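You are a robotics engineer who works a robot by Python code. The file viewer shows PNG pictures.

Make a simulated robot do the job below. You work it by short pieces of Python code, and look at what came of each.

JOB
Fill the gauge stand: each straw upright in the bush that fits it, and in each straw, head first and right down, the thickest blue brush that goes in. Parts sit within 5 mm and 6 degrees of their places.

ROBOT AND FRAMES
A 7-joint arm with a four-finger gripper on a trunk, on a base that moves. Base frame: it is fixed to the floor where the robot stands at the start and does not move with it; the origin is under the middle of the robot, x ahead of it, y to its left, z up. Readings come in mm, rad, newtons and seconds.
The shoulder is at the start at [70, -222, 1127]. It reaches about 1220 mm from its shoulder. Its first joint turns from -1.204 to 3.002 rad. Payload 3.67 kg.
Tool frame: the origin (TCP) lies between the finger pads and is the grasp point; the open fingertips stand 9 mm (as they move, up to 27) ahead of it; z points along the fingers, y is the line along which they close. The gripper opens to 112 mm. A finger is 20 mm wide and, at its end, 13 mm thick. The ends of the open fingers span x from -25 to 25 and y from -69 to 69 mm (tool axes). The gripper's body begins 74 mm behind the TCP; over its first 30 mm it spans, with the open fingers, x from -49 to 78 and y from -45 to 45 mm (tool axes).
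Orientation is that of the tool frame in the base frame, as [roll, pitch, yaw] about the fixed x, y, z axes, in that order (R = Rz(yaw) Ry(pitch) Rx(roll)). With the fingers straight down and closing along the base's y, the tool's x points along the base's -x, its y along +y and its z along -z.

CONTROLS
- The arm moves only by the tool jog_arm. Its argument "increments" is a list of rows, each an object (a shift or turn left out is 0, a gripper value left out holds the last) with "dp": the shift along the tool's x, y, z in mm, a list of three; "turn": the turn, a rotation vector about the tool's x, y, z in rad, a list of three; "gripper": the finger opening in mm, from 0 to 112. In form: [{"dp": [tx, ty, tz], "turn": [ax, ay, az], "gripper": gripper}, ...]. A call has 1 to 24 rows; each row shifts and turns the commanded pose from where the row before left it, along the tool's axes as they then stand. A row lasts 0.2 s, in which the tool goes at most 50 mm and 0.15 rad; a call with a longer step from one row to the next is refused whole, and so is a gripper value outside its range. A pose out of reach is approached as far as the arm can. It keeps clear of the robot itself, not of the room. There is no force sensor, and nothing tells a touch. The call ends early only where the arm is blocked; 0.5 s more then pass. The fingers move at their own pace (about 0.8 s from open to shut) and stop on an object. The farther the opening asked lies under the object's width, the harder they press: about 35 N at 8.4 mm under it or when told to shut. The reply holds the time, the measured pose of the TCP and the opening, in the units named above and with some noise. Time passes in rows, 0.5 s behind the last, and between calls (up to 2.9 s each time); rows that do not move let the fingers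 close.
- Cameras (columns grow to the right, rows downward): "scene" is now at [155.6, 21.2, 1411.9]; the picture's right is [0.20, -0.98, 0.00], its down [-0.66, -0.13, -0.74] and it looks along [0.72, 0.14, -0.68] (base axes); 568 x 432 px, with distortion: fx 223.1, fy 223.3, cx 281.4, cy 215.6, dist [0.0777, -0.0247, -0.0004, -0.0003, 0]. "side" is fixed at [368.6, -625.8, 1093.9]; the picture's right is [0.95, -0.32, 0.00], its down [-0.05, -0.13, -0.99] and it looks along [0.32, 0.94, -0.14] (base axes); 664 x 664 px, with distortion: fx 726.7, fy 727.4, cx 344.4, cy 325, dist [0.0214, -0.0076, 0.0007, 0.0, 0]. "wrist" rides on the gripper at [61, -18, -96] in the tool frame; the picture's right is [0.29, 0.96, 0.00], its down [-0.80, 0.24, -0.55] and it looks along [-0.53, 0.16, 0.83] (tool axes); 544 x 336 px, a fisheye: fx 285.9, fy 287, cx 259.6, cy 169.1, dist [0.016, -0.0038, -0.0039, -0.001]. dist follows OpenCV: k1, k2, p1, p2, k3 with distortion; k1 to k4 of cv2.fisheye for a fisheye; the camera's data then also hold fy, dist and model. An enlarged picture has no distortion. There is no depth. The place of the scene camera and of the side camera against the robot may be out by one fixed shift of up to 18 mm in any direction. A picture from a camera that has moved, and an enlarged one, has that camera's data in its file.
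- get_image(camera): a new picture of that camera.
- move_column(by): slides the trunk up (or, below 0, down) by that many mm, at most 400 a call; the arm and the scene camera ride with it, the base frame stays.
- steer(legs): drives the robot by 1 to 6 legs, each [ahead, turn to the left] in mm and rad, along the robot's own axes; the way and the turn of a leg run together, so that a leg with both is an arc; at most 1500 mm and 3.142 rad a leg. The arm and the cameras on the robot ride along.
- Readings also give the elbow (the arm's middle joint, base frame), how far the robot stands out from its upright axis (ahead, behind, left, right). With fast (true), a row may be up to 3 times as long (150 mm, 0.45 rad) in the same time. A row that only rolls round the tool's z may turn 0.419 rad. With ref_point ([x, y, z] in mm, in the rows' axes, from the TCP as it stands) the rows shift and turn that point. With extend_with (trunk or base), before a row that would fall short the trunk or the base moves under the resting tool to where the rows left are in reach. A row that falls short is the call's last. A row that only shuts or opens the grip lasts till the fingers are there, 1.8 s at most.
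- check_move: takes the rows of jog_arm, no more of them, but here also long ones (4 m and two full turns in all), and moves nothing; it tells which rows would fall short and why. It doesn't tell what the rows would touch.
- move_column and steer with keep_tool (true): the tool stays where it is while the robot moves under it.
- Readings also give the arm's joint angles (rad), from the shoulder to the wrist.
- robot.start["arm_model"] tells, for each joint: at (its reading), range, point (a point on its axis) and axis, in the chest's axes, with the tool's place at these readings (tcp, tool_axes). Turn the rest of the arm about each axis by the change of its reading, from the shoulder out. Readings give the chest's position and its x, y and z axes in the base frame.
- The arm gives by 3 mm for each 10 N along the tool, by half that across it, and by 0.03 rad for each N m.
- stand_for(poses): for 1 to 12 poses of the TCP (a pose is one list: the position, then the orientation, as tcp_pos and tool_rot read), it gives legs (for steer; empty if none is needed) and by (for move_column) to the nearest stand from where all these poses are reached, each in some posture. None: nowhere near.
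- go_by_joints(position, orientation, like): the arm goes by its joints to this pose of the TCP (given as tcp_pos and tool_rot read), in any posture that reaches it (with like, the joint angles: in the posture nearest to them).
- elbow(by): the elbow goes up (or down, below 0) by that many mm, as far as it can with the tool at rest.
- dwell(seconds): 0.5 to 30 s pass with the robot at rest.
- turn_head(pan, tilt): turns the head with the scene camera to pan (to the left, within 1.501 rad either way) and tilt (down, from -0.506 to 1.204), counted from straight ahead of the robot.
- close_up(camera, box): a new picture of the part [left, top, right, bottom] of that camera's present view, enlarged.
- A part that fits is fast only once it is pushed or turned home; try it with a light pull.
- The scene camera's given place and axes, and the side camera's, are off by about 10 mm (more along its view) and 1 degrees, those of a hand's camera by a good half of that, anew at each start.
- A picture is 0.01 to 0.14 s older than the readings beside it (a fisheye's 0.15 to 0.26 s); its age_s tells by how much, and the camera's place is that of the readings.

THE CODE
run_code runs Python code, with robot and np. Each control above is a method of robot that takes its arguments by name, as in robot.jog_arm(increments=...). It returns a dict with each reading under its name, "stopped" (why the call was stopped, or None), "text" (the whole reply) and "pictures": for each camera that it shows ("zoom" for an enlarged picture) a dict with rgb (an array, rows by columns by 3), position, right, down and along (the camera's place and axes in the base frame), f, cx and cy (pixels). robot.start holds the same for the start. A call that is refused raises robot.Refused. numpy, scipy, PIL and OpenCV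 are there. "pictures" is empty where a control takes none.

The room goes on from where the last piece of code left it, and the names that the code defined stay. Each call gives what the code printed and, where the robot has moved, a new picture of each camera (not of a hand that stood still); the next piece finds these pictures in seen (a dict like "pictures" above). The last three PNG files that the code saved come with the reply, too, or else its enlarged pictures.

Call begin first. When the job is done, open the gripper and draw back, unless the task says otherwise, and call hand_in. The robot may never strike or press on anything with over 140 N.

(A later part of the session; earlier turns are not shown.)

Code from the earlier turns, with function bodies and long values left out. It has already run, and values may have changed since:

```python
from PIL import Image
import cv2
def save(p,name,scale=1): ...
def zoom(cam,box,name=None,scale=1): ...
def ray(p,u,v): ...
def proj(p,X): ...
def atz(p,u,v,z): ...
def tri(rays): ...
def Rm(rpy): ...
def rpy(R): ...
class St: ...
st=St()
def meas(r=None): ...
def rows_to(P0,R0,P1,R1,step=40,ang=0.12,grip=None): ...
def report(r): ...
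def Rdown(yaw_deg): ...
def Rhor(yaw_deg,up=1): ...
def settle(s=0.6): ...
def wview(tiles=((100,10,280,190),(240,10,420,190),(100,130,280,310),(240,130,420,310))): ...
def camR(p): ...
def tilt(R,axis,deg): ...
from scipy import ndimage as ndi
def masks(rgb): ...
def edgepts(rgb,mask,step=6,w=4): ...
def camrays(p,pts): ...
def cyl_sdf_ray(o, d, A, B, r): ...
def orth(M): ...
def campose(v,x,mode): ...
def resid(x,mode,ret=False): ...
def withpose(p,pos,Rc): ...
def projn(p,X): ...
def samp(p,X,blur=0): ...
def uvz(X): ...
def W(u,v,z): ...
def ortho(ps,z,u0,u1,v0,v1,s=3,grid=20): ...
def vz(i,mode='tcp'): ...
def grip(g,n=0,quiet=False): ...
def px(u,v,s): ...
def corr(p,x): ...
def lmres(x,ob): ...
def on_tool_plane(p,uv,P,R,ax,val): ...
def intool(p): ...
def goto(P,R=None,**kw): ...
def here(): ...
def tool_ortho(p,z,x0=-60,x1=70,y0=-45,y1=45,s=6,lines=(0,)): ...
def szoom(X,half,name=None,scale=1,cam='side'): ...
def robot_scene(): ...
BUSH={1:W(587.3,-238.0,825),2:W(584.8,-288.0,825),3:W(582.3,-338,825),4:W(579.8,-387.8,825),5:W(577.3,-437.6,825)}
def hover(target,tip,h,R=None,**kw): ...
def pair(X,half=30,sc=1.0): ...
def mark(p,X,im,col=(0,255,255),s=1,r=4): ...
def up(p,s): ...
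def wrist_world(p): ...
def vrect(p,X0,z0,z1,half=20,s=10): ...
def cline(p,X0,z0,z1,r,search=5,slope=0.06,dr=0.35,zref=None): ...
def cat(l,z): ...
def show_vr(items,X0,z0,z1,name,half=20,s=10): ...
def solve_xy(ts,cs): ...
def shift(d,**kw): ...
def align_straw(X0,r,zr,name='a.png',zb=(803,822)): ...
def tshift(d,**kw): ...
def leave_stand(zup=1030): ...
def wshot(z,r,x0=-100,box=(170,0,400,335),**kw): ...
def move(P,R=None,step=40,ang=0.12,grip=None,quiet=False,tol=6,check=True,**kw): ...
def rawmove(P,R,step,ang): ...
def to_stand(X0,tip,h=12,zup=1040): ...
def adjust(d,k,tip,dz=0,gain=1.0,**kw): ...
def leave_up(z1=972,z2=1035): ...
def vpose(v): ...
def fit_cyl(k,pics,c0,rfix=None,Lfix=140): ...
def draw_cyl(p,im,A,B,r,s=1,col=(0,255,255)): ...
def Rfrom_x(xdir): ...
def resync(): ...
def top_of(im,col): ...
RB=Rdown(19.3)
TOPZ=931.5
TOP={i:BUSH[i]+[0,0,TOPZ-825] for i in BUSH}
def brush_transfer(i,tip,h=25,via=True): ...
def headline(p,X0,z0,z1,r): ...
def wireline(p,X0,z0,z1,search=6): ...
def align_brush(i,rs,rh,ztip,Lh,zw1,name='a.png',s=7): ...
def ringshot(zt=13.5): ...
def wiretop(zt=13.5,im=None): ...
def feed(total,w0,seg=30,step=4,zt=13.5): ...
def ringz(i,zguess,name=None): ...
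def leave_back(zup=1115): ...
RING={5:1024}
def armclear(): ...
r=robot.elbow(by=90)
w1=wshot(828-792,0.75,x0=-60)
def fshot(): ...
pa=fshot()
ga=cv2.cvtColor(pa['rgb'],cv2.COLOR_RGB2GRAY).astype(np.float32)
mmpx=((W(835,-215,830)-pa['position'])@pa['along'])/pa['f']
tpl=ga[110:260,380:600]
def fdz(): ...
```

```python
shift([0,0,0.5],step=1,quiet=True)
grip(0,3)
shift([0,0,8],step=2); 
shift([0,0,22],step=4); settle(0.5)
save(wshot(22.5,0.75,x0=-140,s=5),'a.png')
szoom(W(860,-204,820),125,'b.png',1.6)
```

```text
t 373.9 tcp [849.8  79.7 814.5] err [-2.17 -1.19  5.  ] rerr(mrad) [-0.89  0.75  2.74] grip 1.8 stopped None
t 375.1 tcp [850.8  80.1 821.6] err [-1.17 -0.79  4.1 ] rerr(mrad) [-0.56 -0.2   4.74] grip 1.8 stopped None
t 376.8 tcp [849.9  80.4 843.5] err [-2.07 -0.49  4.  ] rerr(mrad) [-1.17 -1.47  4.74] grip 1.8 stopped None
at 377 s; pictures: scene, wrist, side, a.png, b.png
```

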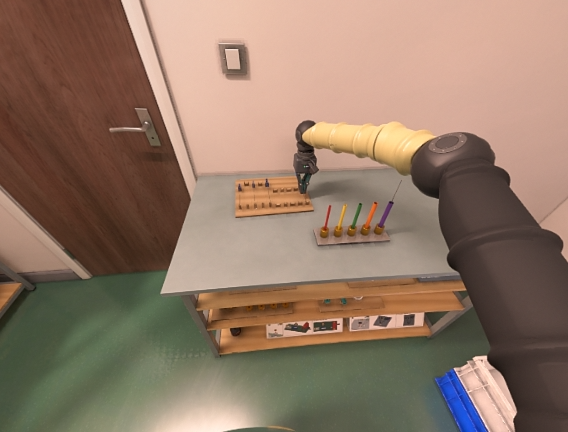

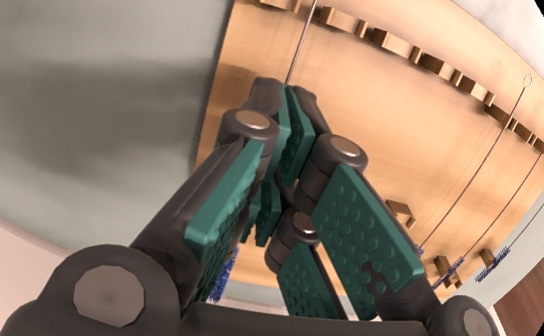

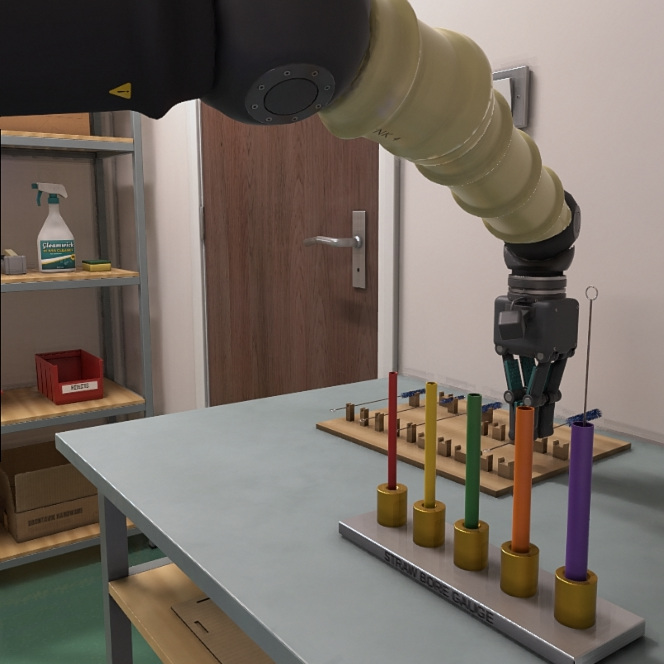

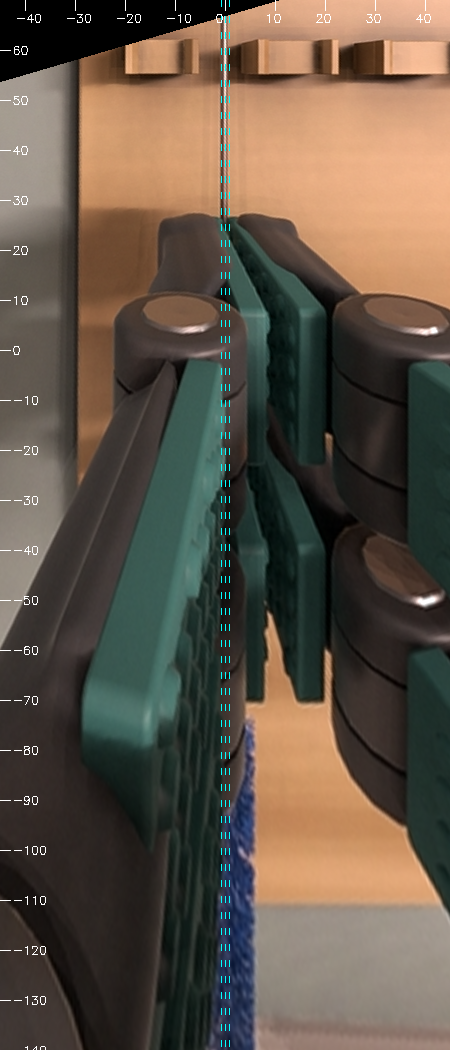

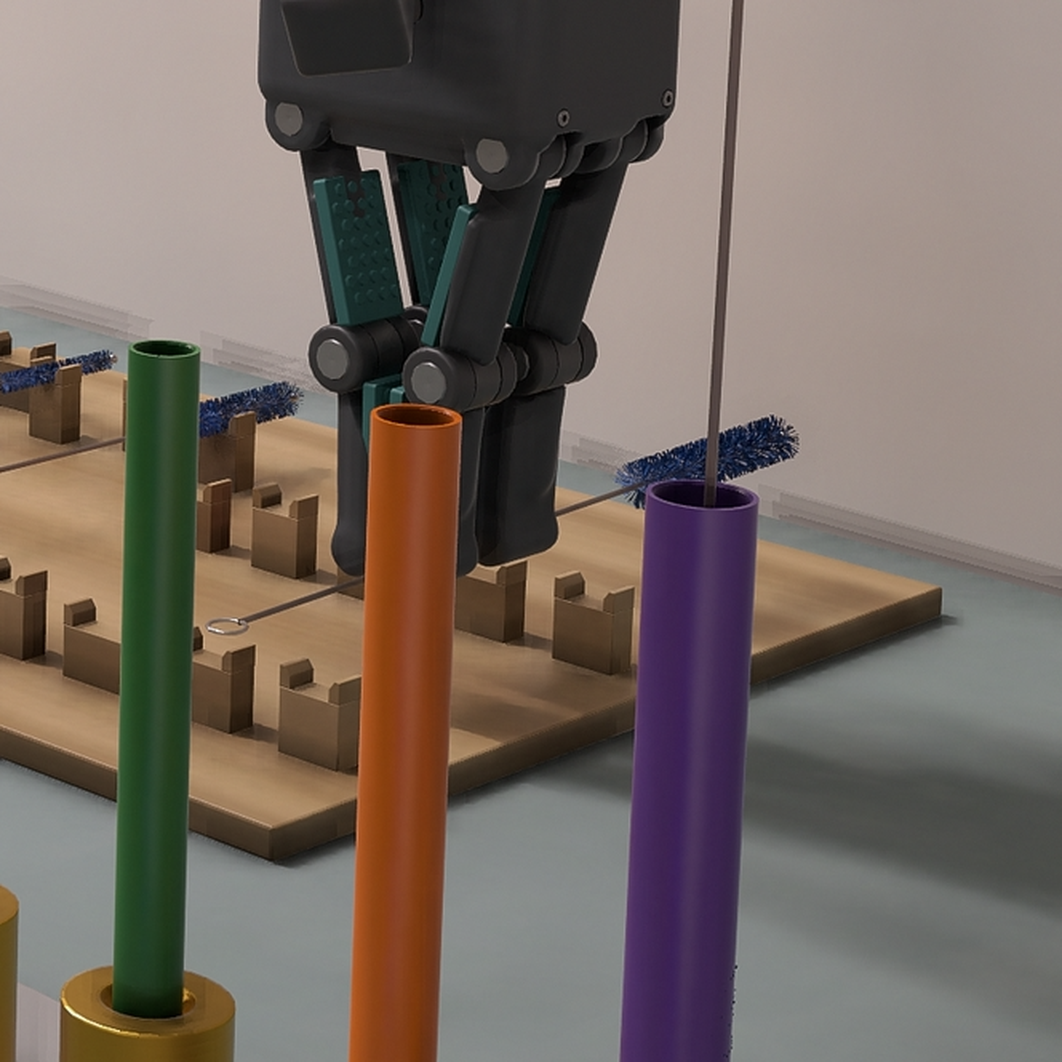

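```python
def wfix():
    z=zoom('wrist',[262,0,340,100]); return z['rgb']
a0=wfix(); b0=zoom('wrist',[195,235,265,315])['rgb']
settle(8)
a1=wfix(); b1=zoom('wrist',[195,235,265,315])['rgb']
print(st.last['grip_width'])
for x,y in ((a0,a1),(b0,b1)):
    print(np.abs(x.astype(float)-y).mean())
save(np.vstack([np.hstack([a0,a1]),np.hstack([b0,b1])]),'a.png')
```

```text
1.8
2.0917281664504035
4.566035674380046
at 385 s; pictures: scene, wrist, side, a.png
```

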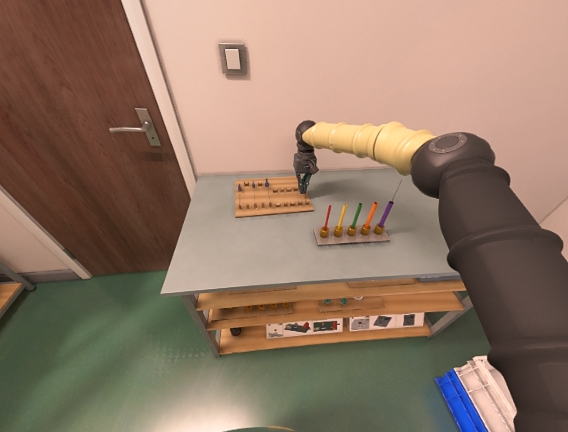

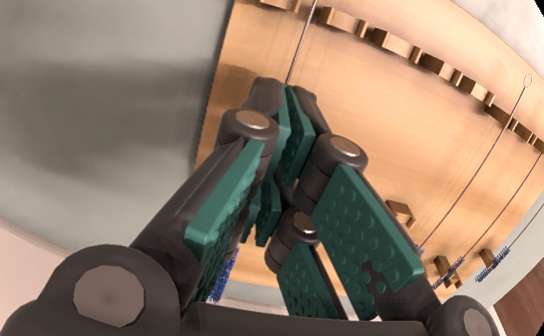

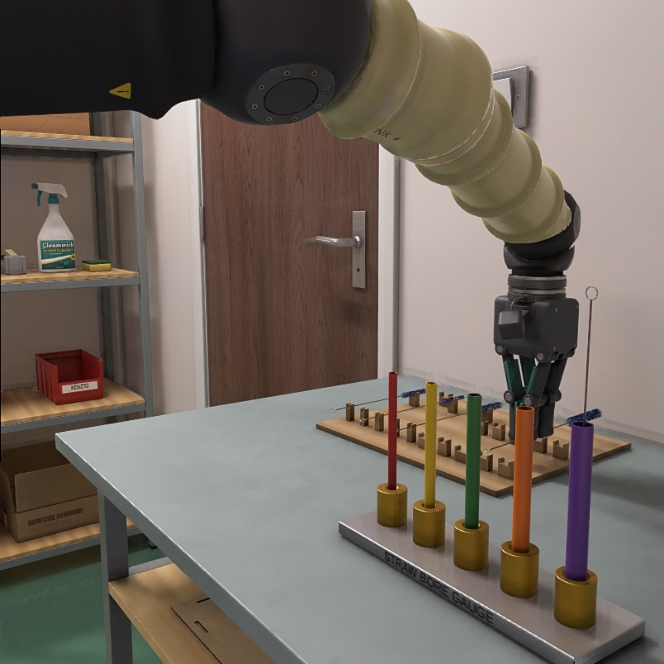

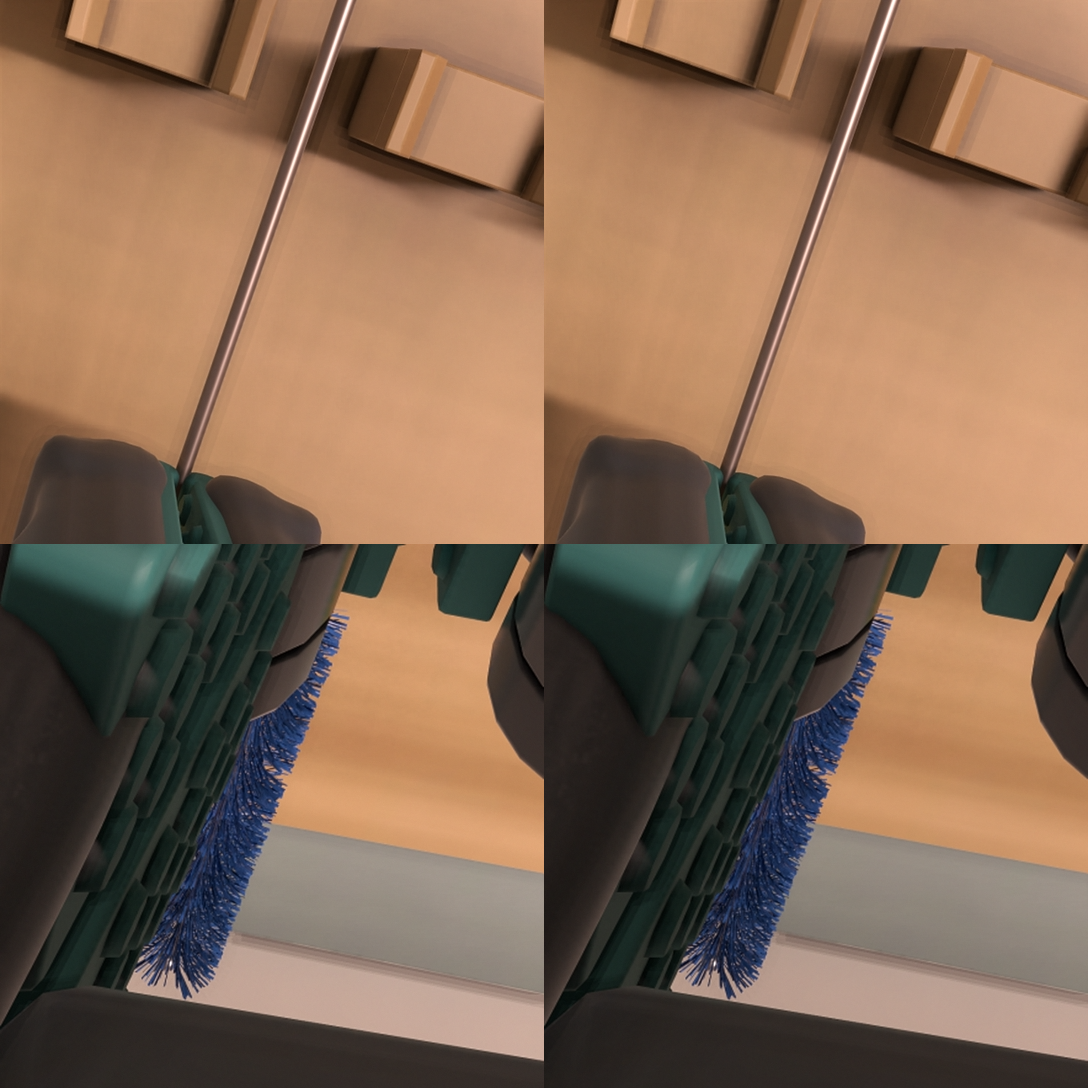

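```python
RH=Rhor(24); tip=np.array([-141,0,18])
brush_transfer(4,tip,h=22); armclear()
d,k=align_brush(4,6.3,6,953,64,1045)
```

```text
t 398.0 tcp [ 629.1   18.5 1120.8] err [-0.58 -1.29  5.3 ] rerr(mrad) [-3.79  0.28  0.53] grip 1.8 stopped None
t 401.2 tcp [ 657.9 -181.4 1095.5] err [-0.9  -1.87  5.  ] rerr(mrad) [-4.65  1.18  0.53] grip 1.8 stopped None
[2.218, 1.002, 0.737, 2.255, -0.36, 0.766, 2.175] [218.5, -648.5, 1287.3]
arm axis to tops {1: 342, 2: 318, 3: 300, 4: 291, 5: 249} elbow [ 218.5 -648.5 1287.3]
side head 0.3 k 0.012 r 5.55 | wire 0.98 k 0.014 | kk 0.013 tip -0.12 | straw top 0.11 k 0.0
scene head 0.12 k -0.023 r 5.62 | wire -0.89 k -0.025 | kk -0.02 tip 0.76 | straw top -0.16 k 0.0
offset [-0.75 -0.73  0.  ] lean mrad [24.6  13.16  0.  ]
at 402 s; pictures: scene, wrist, side, a.png
```

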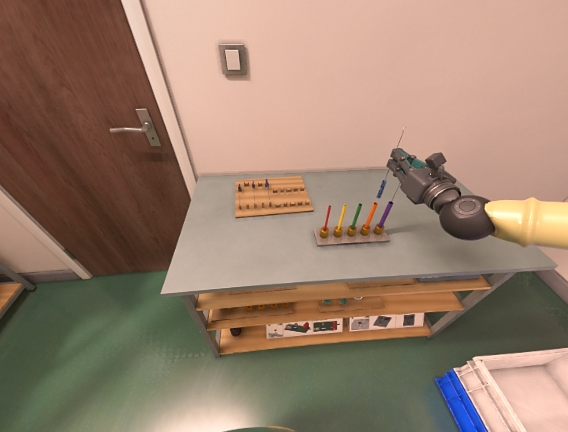

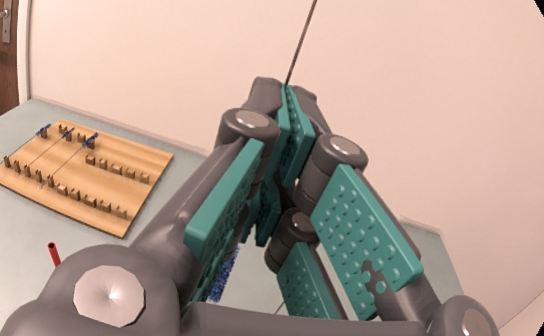

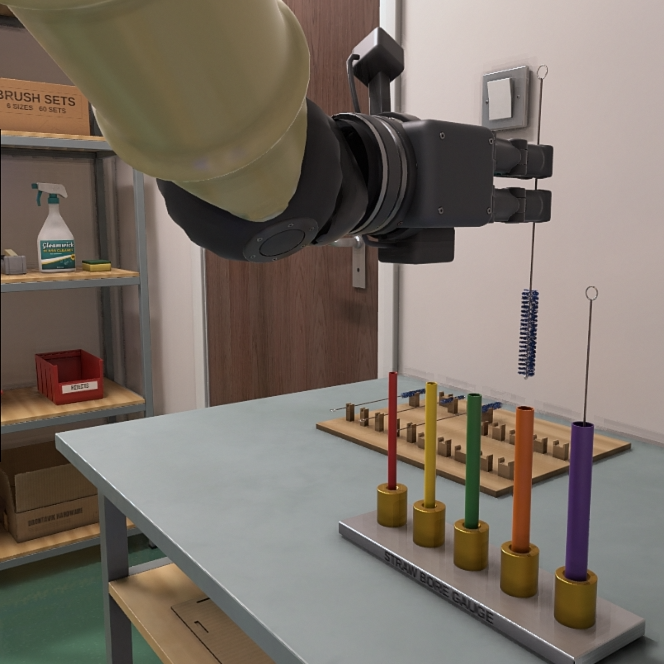

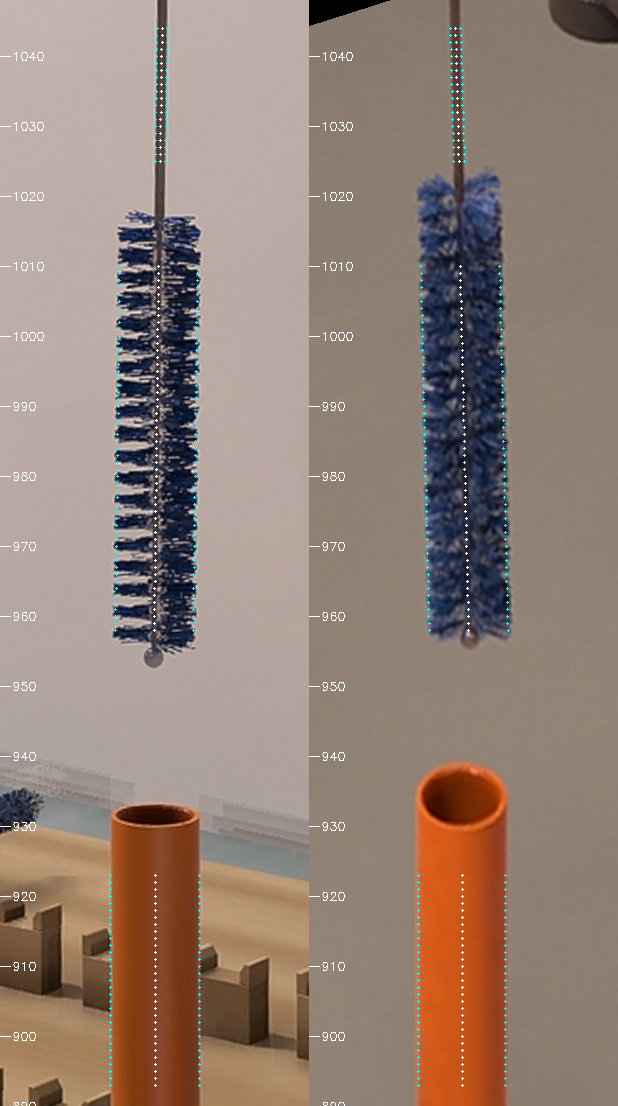

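```python
def cline(p,X0,z0,z1,r,search=5,slope=0.06,dr=0.35,zref=None):
    s=12
    o,ok,zs,ts,t,n=vrect(p,X0,z0,z1,half=r+search+3+slope*(z1-z0),s=s)
    o=o[::4];ok=ok[::4];zs=zs[::4]
    o=ndi.gaussian_filter(o,(1,1.5,0)); G=np.linalg.norm(np.gradient(np.sqrt(np.maximum(o,0)+8),axis=1),axis=2); G[~ndi.binary_erosion(ok,np.ones((1,9)))]=0
    zm=zs.mean(); best=(-1,)
    for k in (np.arange(-slope,slope+1e-9,0.002) if slope else [0]):
        cols=np.arange(len(ts))[None,:]+(k*(zs-zm)*s)[:,None]
        pr=np.maximum(ndi.map_coordinates(G,[np.broadcast_to(np.arange(len(zs))[:,None],cols.shape),cols],order=3).mean(0),0)
        cs=np.arange(-search,search,0.03)
        for rr in np.arange(r-dr,r+dr+1e-9,0.05):
            sc=np.sqrt(np.interp(cs-rr,ts,pr)*np.interp(cs+rr,ts,pr)); i=np.argmax(sc)
            if sc[i]>best[0]: best=(sc[i],cs[i],k,rr)
    sc,c,k,rr=best
    return {'c':c,'k':k,'r':rr,'zm':zm,'t':t,'z0':z0,'z1':z1,'sc':sc}
def align_brush(i,rs,rh,ztip,Lh,zw1,name='a.png',s=7):
    settle(0.5); X0=TOP[i]
    res=[];ts=[];cs=[];ks=[]
    zc=(890+zw1)/2; half=(zw1-890)/2+8
    for cam in ('side','scene'):
        p=szoom([X0[0],X0[1],zc],half if cam=='side' else half*1.15,cam=cam)
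        lh=headline(p,X0,ztip+5,ztip+Lh-6,rh); lw=wireline(p,X0,ztip+Lh+8,zw1); ls=cline(p,X0,897,930,rs,search=4,slope=0.03,dr=0.25)
        kk=(lw['c']-lh['c'])/(lw['zm']-lh['zm']); ctip=lh['c']+kk*(ztip-lh['zm'])
        print(cam,'head',round(lh['c'],2),'k',round(lh['k'],3),'r',round(lh['r'],2),'| wire',round(lw['c'],2),'k',round(lw['k'],3),'| kk',round(kk,3),'tip',round(ctip,2),'| straw top',round(cat(ls,TOPZ),2),'k',round(ls['k'],3))
        res.append((p,[lh,lw,ls])); ts.append(lh['t']); cs.append(ctip-cat(ls,TOPZ)); ks.append(kk)
    show_vr(res,X0,890,zw1+3,name,half=22,s=s)
    d,_=solve_xy(ts,cs); k,_=solve_xy(ts,ks); print('offset',d,'lean mrad',k*1000); return d,k
adjust(d,k*1.05,tip,dz=-17,gain=1,step=4)
d,k=align_brush(4,6.35,6,936,64,1030)
```

```text
t 403.1 tcp [ 654.4 -181.2 1076.6] err [-1.52 -0.45  3.69] rerr(mrad) [-3.01 -0.87  0.67] grip 1.8 stopped None
side head -0.52 k -0.003 r 5.6 | wire -0.6 k -0.001 | kk -0.001 tip -0.47 | straw top 0.19 k 0.008
scene head -1.7 k 0.0 r 5.6 | wire -1.54 k -0.001 | kk 0.003 tip -1.8 | straw top -0.25 k 0.0
offset [0.22 1.56 0.  ] lean mrad [-3.2  -2.23  0.  ]
at 404 s; pictures: scene, wrist, side, a.png
```

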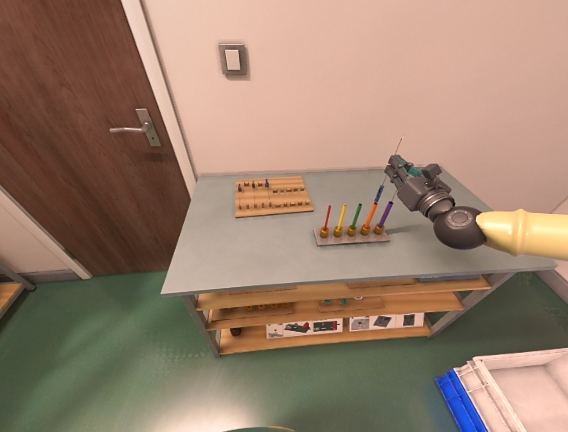

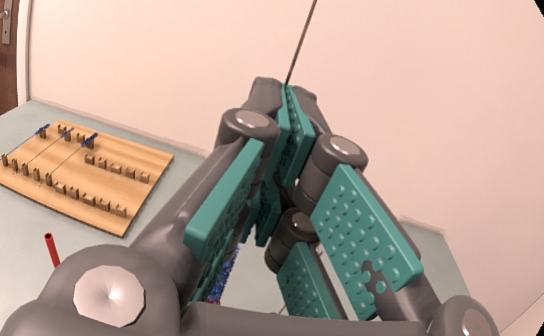

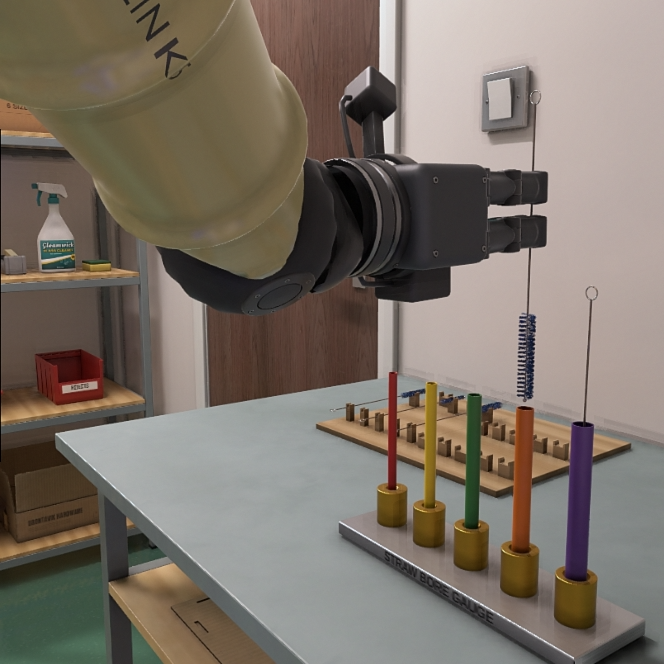

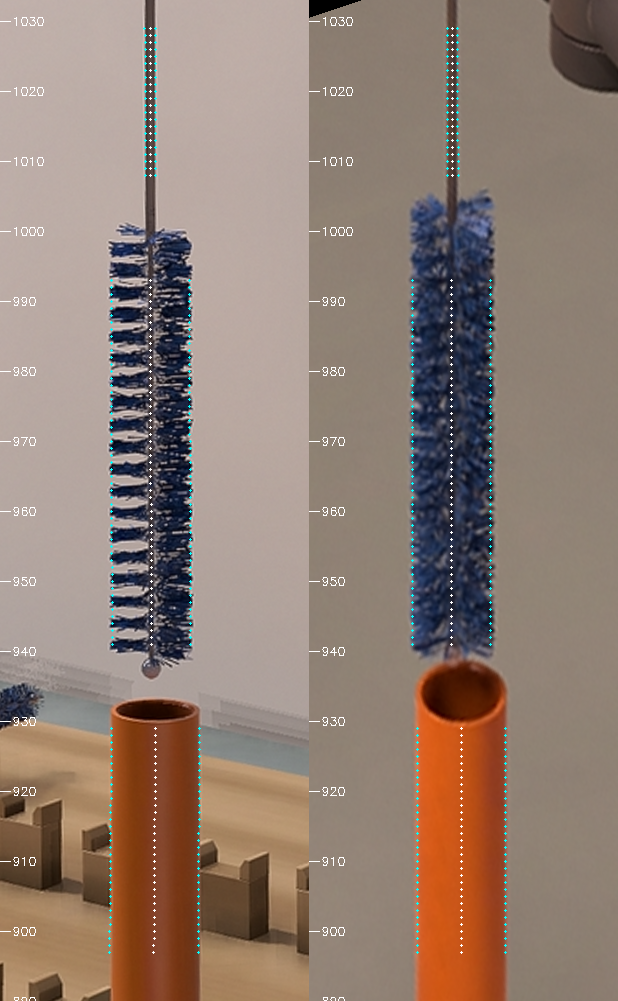

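```python
def centre(i,rs,rh,ztip,Lh,zw1,d,tol=0.55,n=5):
    for a in range(n):
        if np.linalg.norm(d)<tol: break
        shift([-d[0]*0.7,-d[1]*0.7,0],step=2,quiet=True)
        d,k=align_brush(i,rs,rh,ztip,Lh,zw1)
    return d
shift([-d[0]*0.7,-d[1]*0.7,-1.5],step=2,quiet=True)
d,k=align_brush(4,6.35,6,935,64,1030)
d=centre(4,6.35,6,935,64,1030,d)
def ends(i,zr,name):
    X0=TOP[i]; a=szoom([X0[0],X0[1],zr],22); b=szoom([X0[0],X0[1],935],22)
    show_vr([(b,[])],X0,925,950,'t1.png',half=10,s=16); show_vr([(a,[])],X0,zr-15,zr+10,'t2.png',half=10,s=16)
    save(np.hstack([np.array(Image.open('t1.png')),np.array(Image.open('t2.png'))]),name)
    import os; os.remove('t1.png'); os.remove('t2.png')
ends(4,1152,'b.png'); print(st.last['tcp_pos'])
if np.linalg.norm(d)<0.7:
    shift([-d[0]*0.4,-d[1]*0.4,-14],step=1.5); settle(0.5)
    a=szoom(TOP[4]+[0,0,5],30);b=szoom(TOP[4]+[0,0,5],45,cam='scene')
    show_vr([(a,[]),(b,[])],TOP[4],905,960,'c.png',s=12)
```

```text
side head 0.7 k -0.002 r 5.6 | wire 0.62 k -0.003 | kk -0.002 tip 0.75 | straw top 0.19 k 0.008
scene head -0.34 k 0.001 r 5.6 | wire -0.17 k -0.0 | kk 0.003 tip -0.44 | straw top -0.25 k 0.0
offset [ 0.66 -0.01  0.  ] lean mrad [-3.36 -2.34  0.  ]
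side head 0.65 k -0.002 r 5.6 | wire 0.57 k -0.003 | kk -0.002 tip 0.69 | straw top 0.19 k 0.008
scene head -0.4 k 0.0 r 5.6 | wire -0.23 k -0.001 | kk 0.003 tip -0.51 | straw top -0.25 k 0.0
offset [0.64 0.06 0.  ] lean mrad [-3.36 -2.4   0.  ]
side head -0.23 k -0.003 r 5.6 | wire -0.32 k -0.002 | kk -0.002 tip -0.17 | straw top 0.19 k 0.008
scene head -0.28 k -0.0 r 5.57 | wire -0.1 k -0.001 | kk 0.003 tip -0.38 | straw top -0.25 k 0.0
offset [-0.29  0.23  0.  ] lean mrad [-3.63 -2.38  0.  ]
[654.1, -182.1, 1074.9]
t 408.7 tcp [ 653.3 -182.3 1060.6] err [-1.67 -0.33  3.19] rerr(mrad) [-3.38 -1.01  0.66] grip 1.8 stopped None
at 409 s; pictures: scene, wrist, side, a.png, b.png, c.png
```

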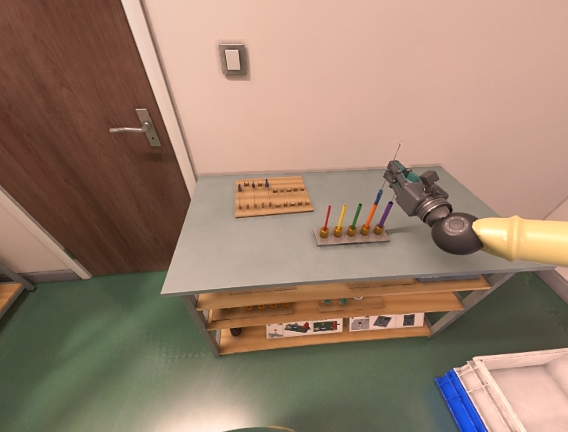

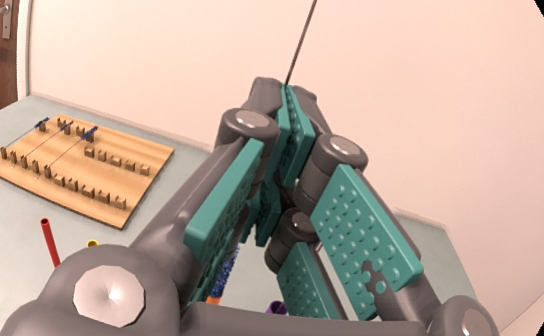

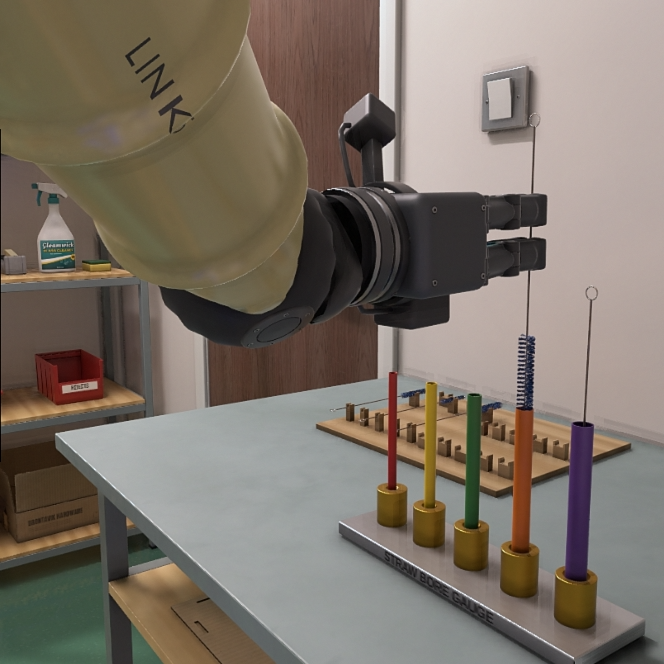

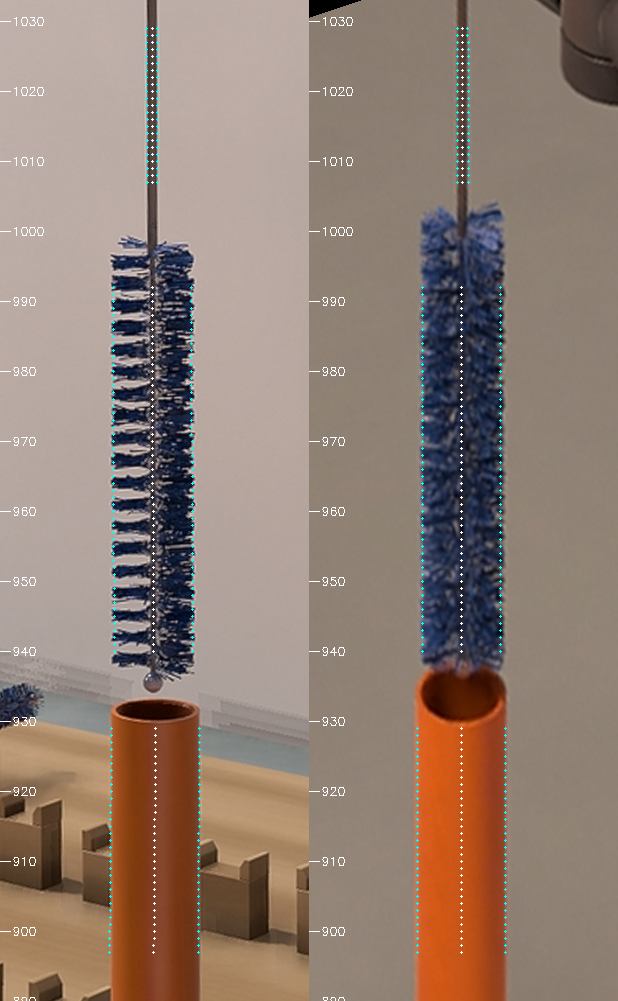

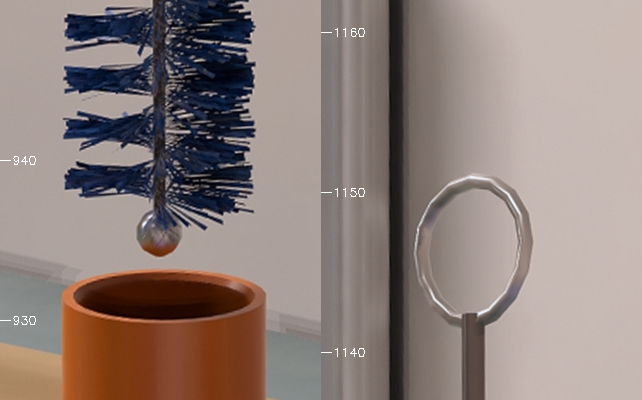

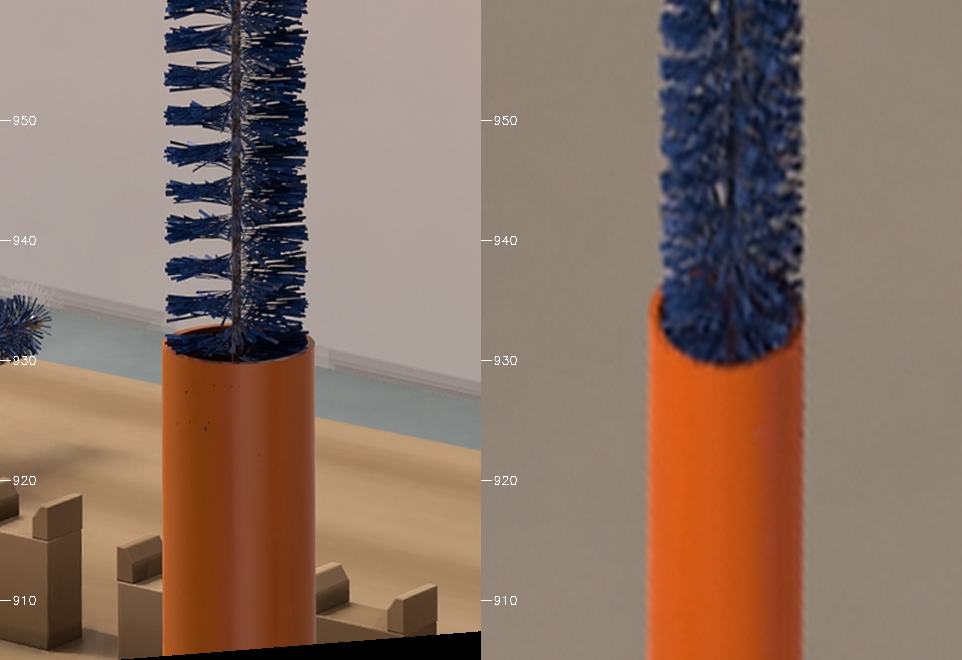

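```python
def feed2(i,zend,dring,seg=25):
    total=here()[2]-zend; n=int(np.ceil(total/seg)); ims=[]
    for a in range(n):
        shift([0,0,-total/n],step=4,quiet=True); settle(0.5); zt=st.last['tcp_pos'][2]
        z,im=ringz(i,here()[2]+dring+1); ims.append(im)
        e=np.array(st.last['tcp_pos'])-here()
        print('tcp z',zt,'err',e,'ring',z,'ring-tcp',None if z is None else round(z-zt,1),'grip',st.last['grip_width'])
        if e[2]>3: print('resisting'); break
    return ims
ims=feed2(4,965,76.2)
save(np.hstack(ims),'a.png')
szoom(TOP[4]+[0,0,35],70,'b.png',1.2)
```

```text
tcp z 1037.7 err [ 0.33 -0.73  0.39] ring 1125.58 ring-tcp 87.9 grip 1.8
tcp z 1013.1 err [-1.17 -0.33 -0.11] ring 1089.74 ring-tcp 76.6 grip 1.8
tcp z 989.8 err [-0.27  1.67  0.7 ] ring 1066.24 ring-tcp 76.4 grip 1.8
tcp z 966.1 err [ 0.83 -0.13  1.1 ] ring 1043.0 ring-tcp 76.9 grip 1.8
at 418 s; pictures: scene, wrist, side, a.png, b.png
```

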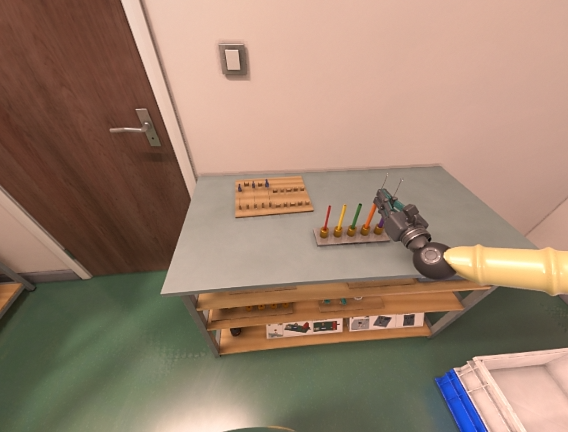

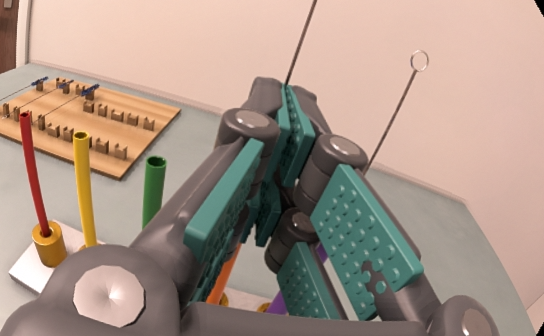

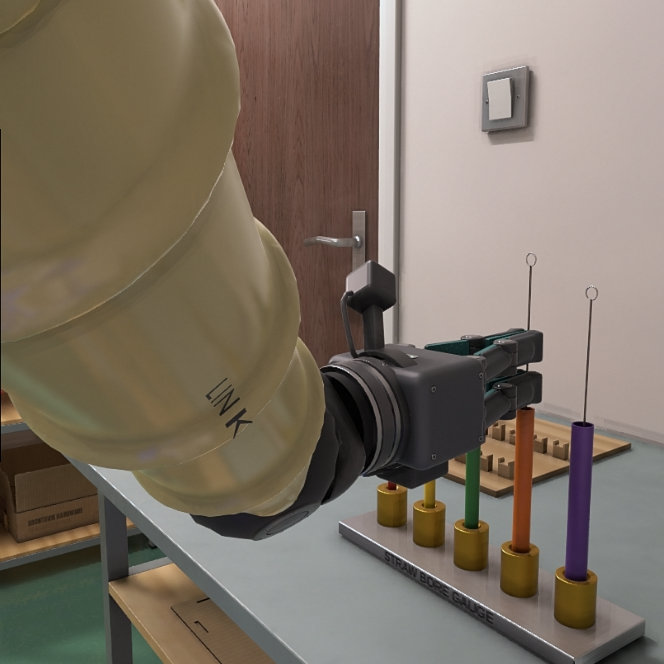

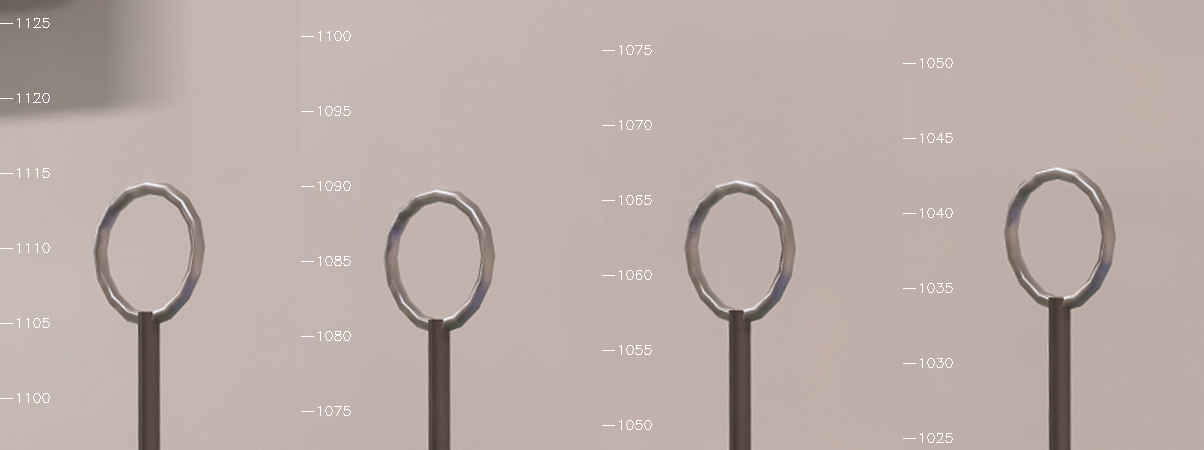

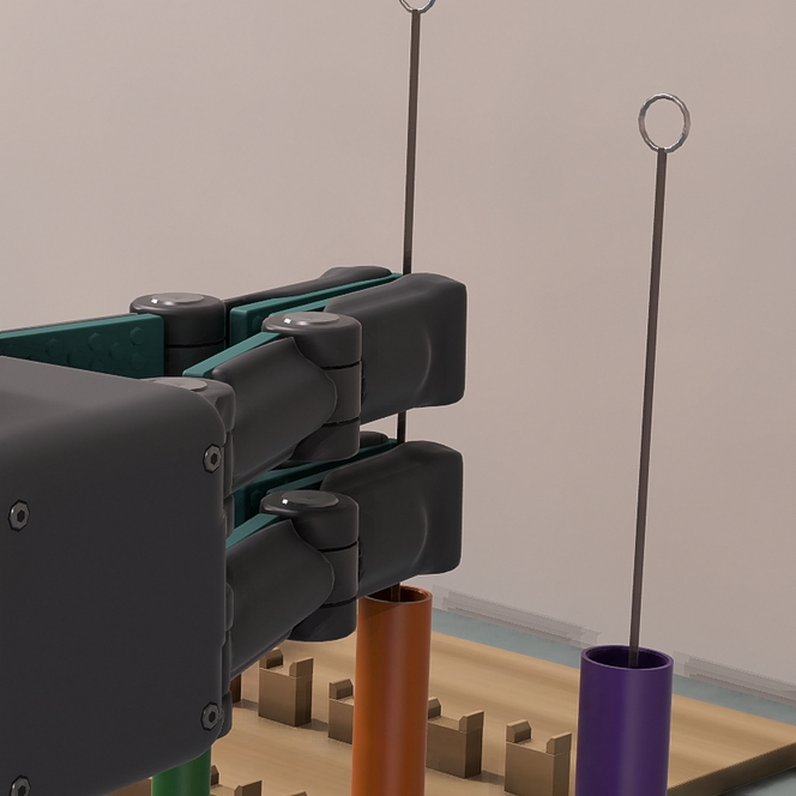

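```python
shift([0,0,-3],step=2,quiet=True)
grip(14,5)
z,im=ringz(4,1010); print(z); save(im,'a.png')
```

```text
t 420.3 tcp [ 655.5 -182.6  962.4] err [ 0.53 -0.63  4.4 ] rerr(mrad) [-2.22 -1.62  1.67] grip 14.3 stopped None
1008.6
at 420 s; pictures: scene, wrist, side, a.png
```

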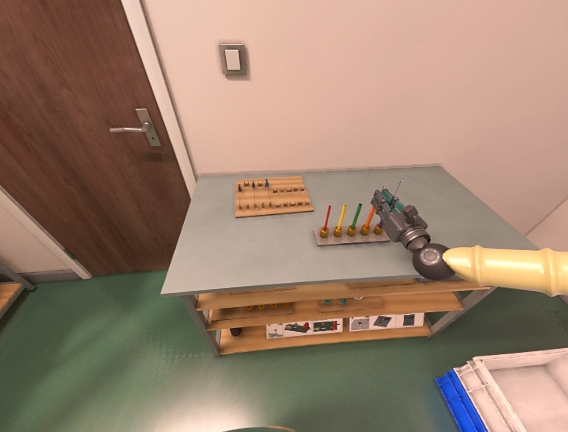

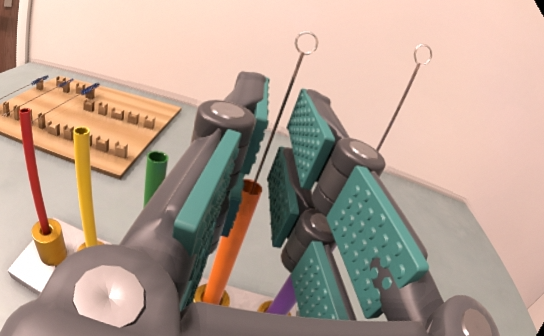

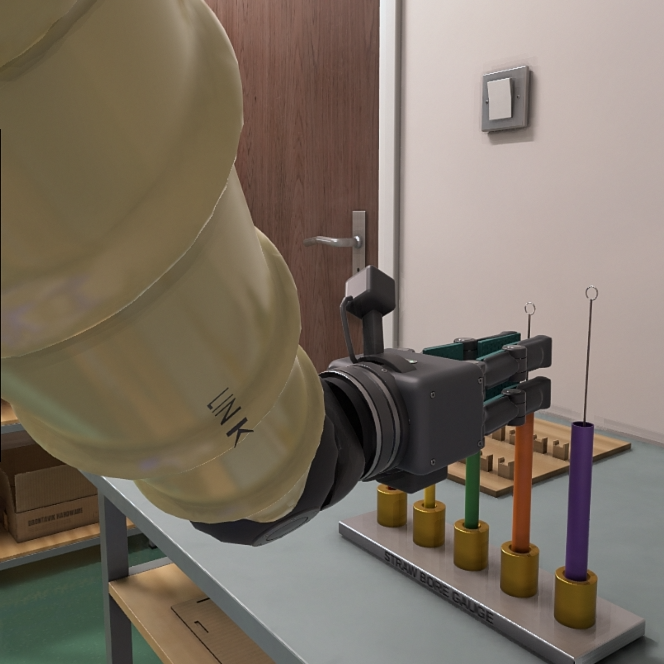

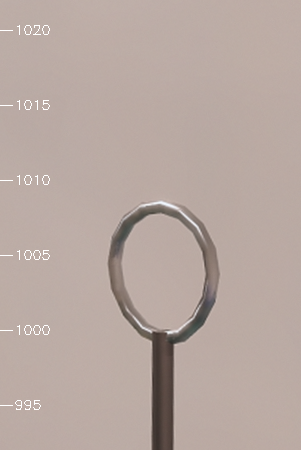

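```python
RING[4]=1009
leave_back()
goto(W(809.5,-62,900),RB,grip=14,quiet=True); armclear()
goto(W(809.5,-62,846),RB,step=15); settle(); armclear()
save(wshot(846-809,0.75,x0=-120),'a.png')
```

```text
t 435.0 tcp [ 718.5  242.9 1002.2] err [-2.69  0.35  6.2 ] rerr(mrad) [-2.73 -3.07 -1.26] grip 22.1 stopped None
[1.845, -0.044, 1.318, 1.089, 1.934, 1.475, -2.396] [460.5, -161.7, 1256.3]
arm axis to tops {1: 230, 2: 245, 3: 265, 4: 231, 5: 256} elbow [ 473.2 -156.3 1189.2]
t 437.7 tcp [783.3 209.6 847.6] err [-1.8  -0.24  5.6 ] rerr(mrad) [-2.73 -3.07 -1.26] grip 14.3 stopped None
arm axis to tops {1: 192, 2: 209, 3: 233, 4: 208, 5: 238} elbow [ 478.4 -151.2 1161.8]
at 438 s; pictures: scene, wrist, side, a.png
```

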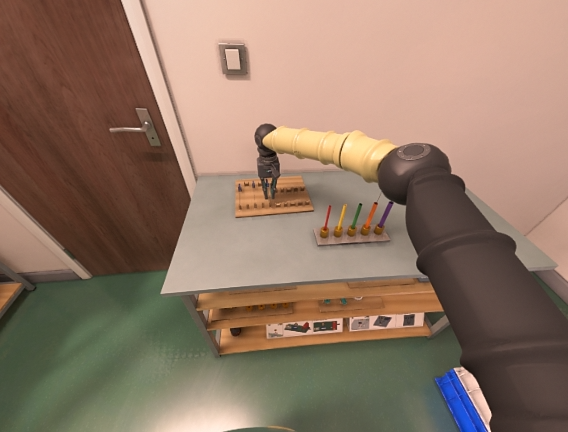

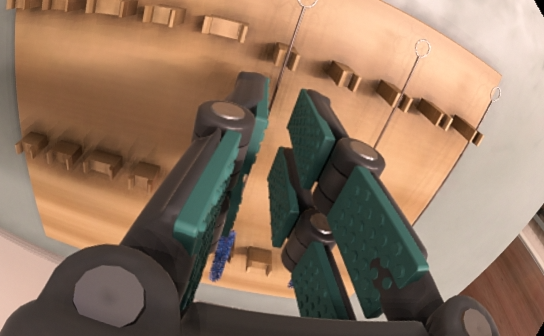

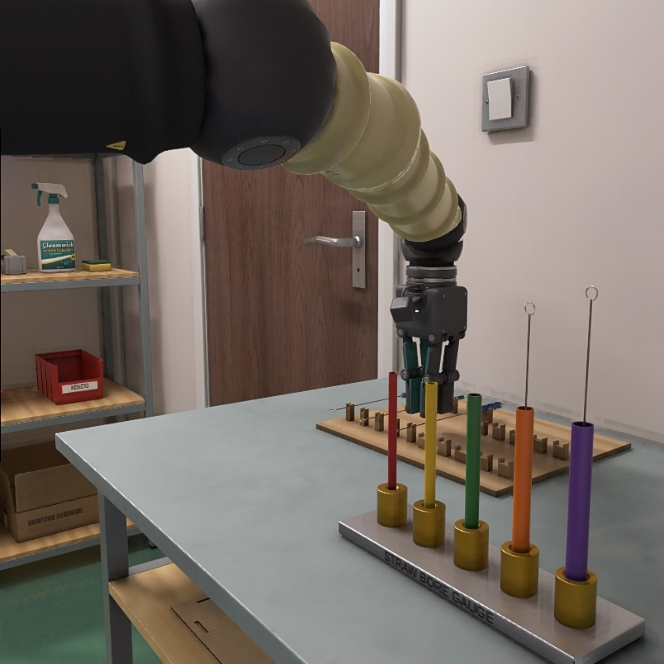

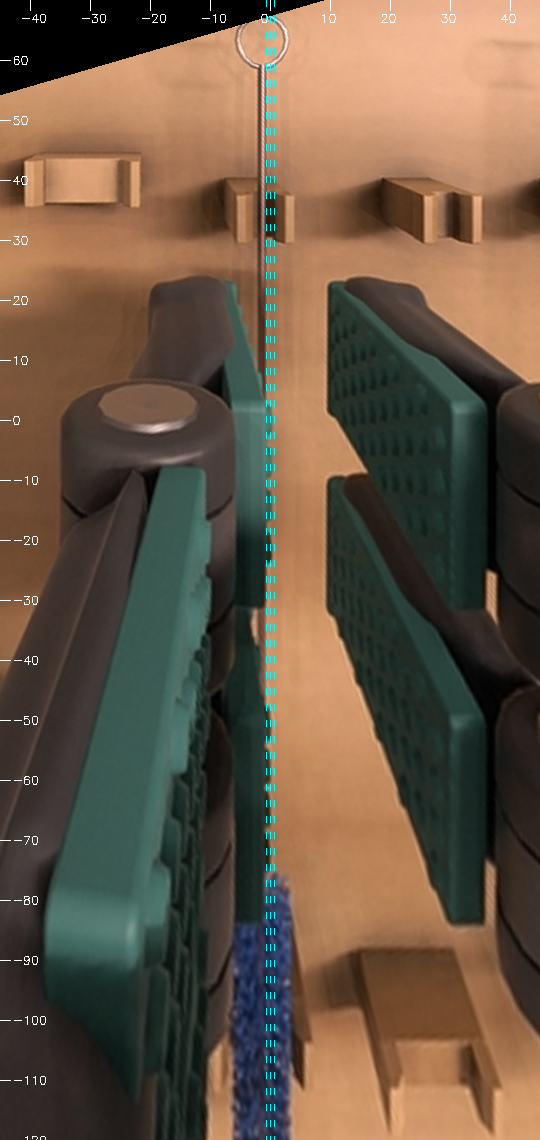

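```python
OFF=np.array([-1.7,-0.3,5.3])
goto(W(809.5,-62.2,822),RB,step=5); settle(0.5)
w1=wshot(13.5,0.75,x0=-140,s=5)
grip(0,2)
goto(W(809.5,-62.2,845),RB,step=5); settle(0.5)
w3=wshot(13.5,0.75,x0=-140,s=5)
save(np.hstack([w1,w3]),'b.png')
w0=wiretop(); print(w0)
assert st.last['grip_width']>0.5 and 55<w0[0]<65
RH=Rhor(24); tip=np.array([-(142-(w0[0]-61)),0,13.5])
brush_transfer(3,tip,h=14); armclear()
d,k=align_brush(3,5.55,5,945,60,1035)
```

```text
t 439.7 tcp [783.5 209.7 822.2] err [-2.76  0.55  5.5 ] rerr(mrad) [-2.73 -3.07 -1.26] grip 14.3 stopped None
t 441.2 tcp [783.8 209.6 822.2] err [-2.46  0.45  5.5 ] rerr(mrad) [-2.73 -3.07 -1.26] grip 0.7 stopped None
t 442.7 tcp [784.  208.6 844.5] err [-2.26 -0.55  4.8 ] rerr(mrad) [-2.73 -3.07 -1.26] grip 0.7 stopped None
(np.float64(41.4), np.float64(-2.0))
Traceback (most recent call last):
  File "code90", line 10, in <module>
    assert st.last['grip_width']>0.5 and 55<w0[0]<65
           ^^^^^^^^^^^^^^^^^^^^^^^^^^^^^^^^^^^^^^^^^
AssertionError
at 443 s; pictures: scene, wrist, side, b.png
```

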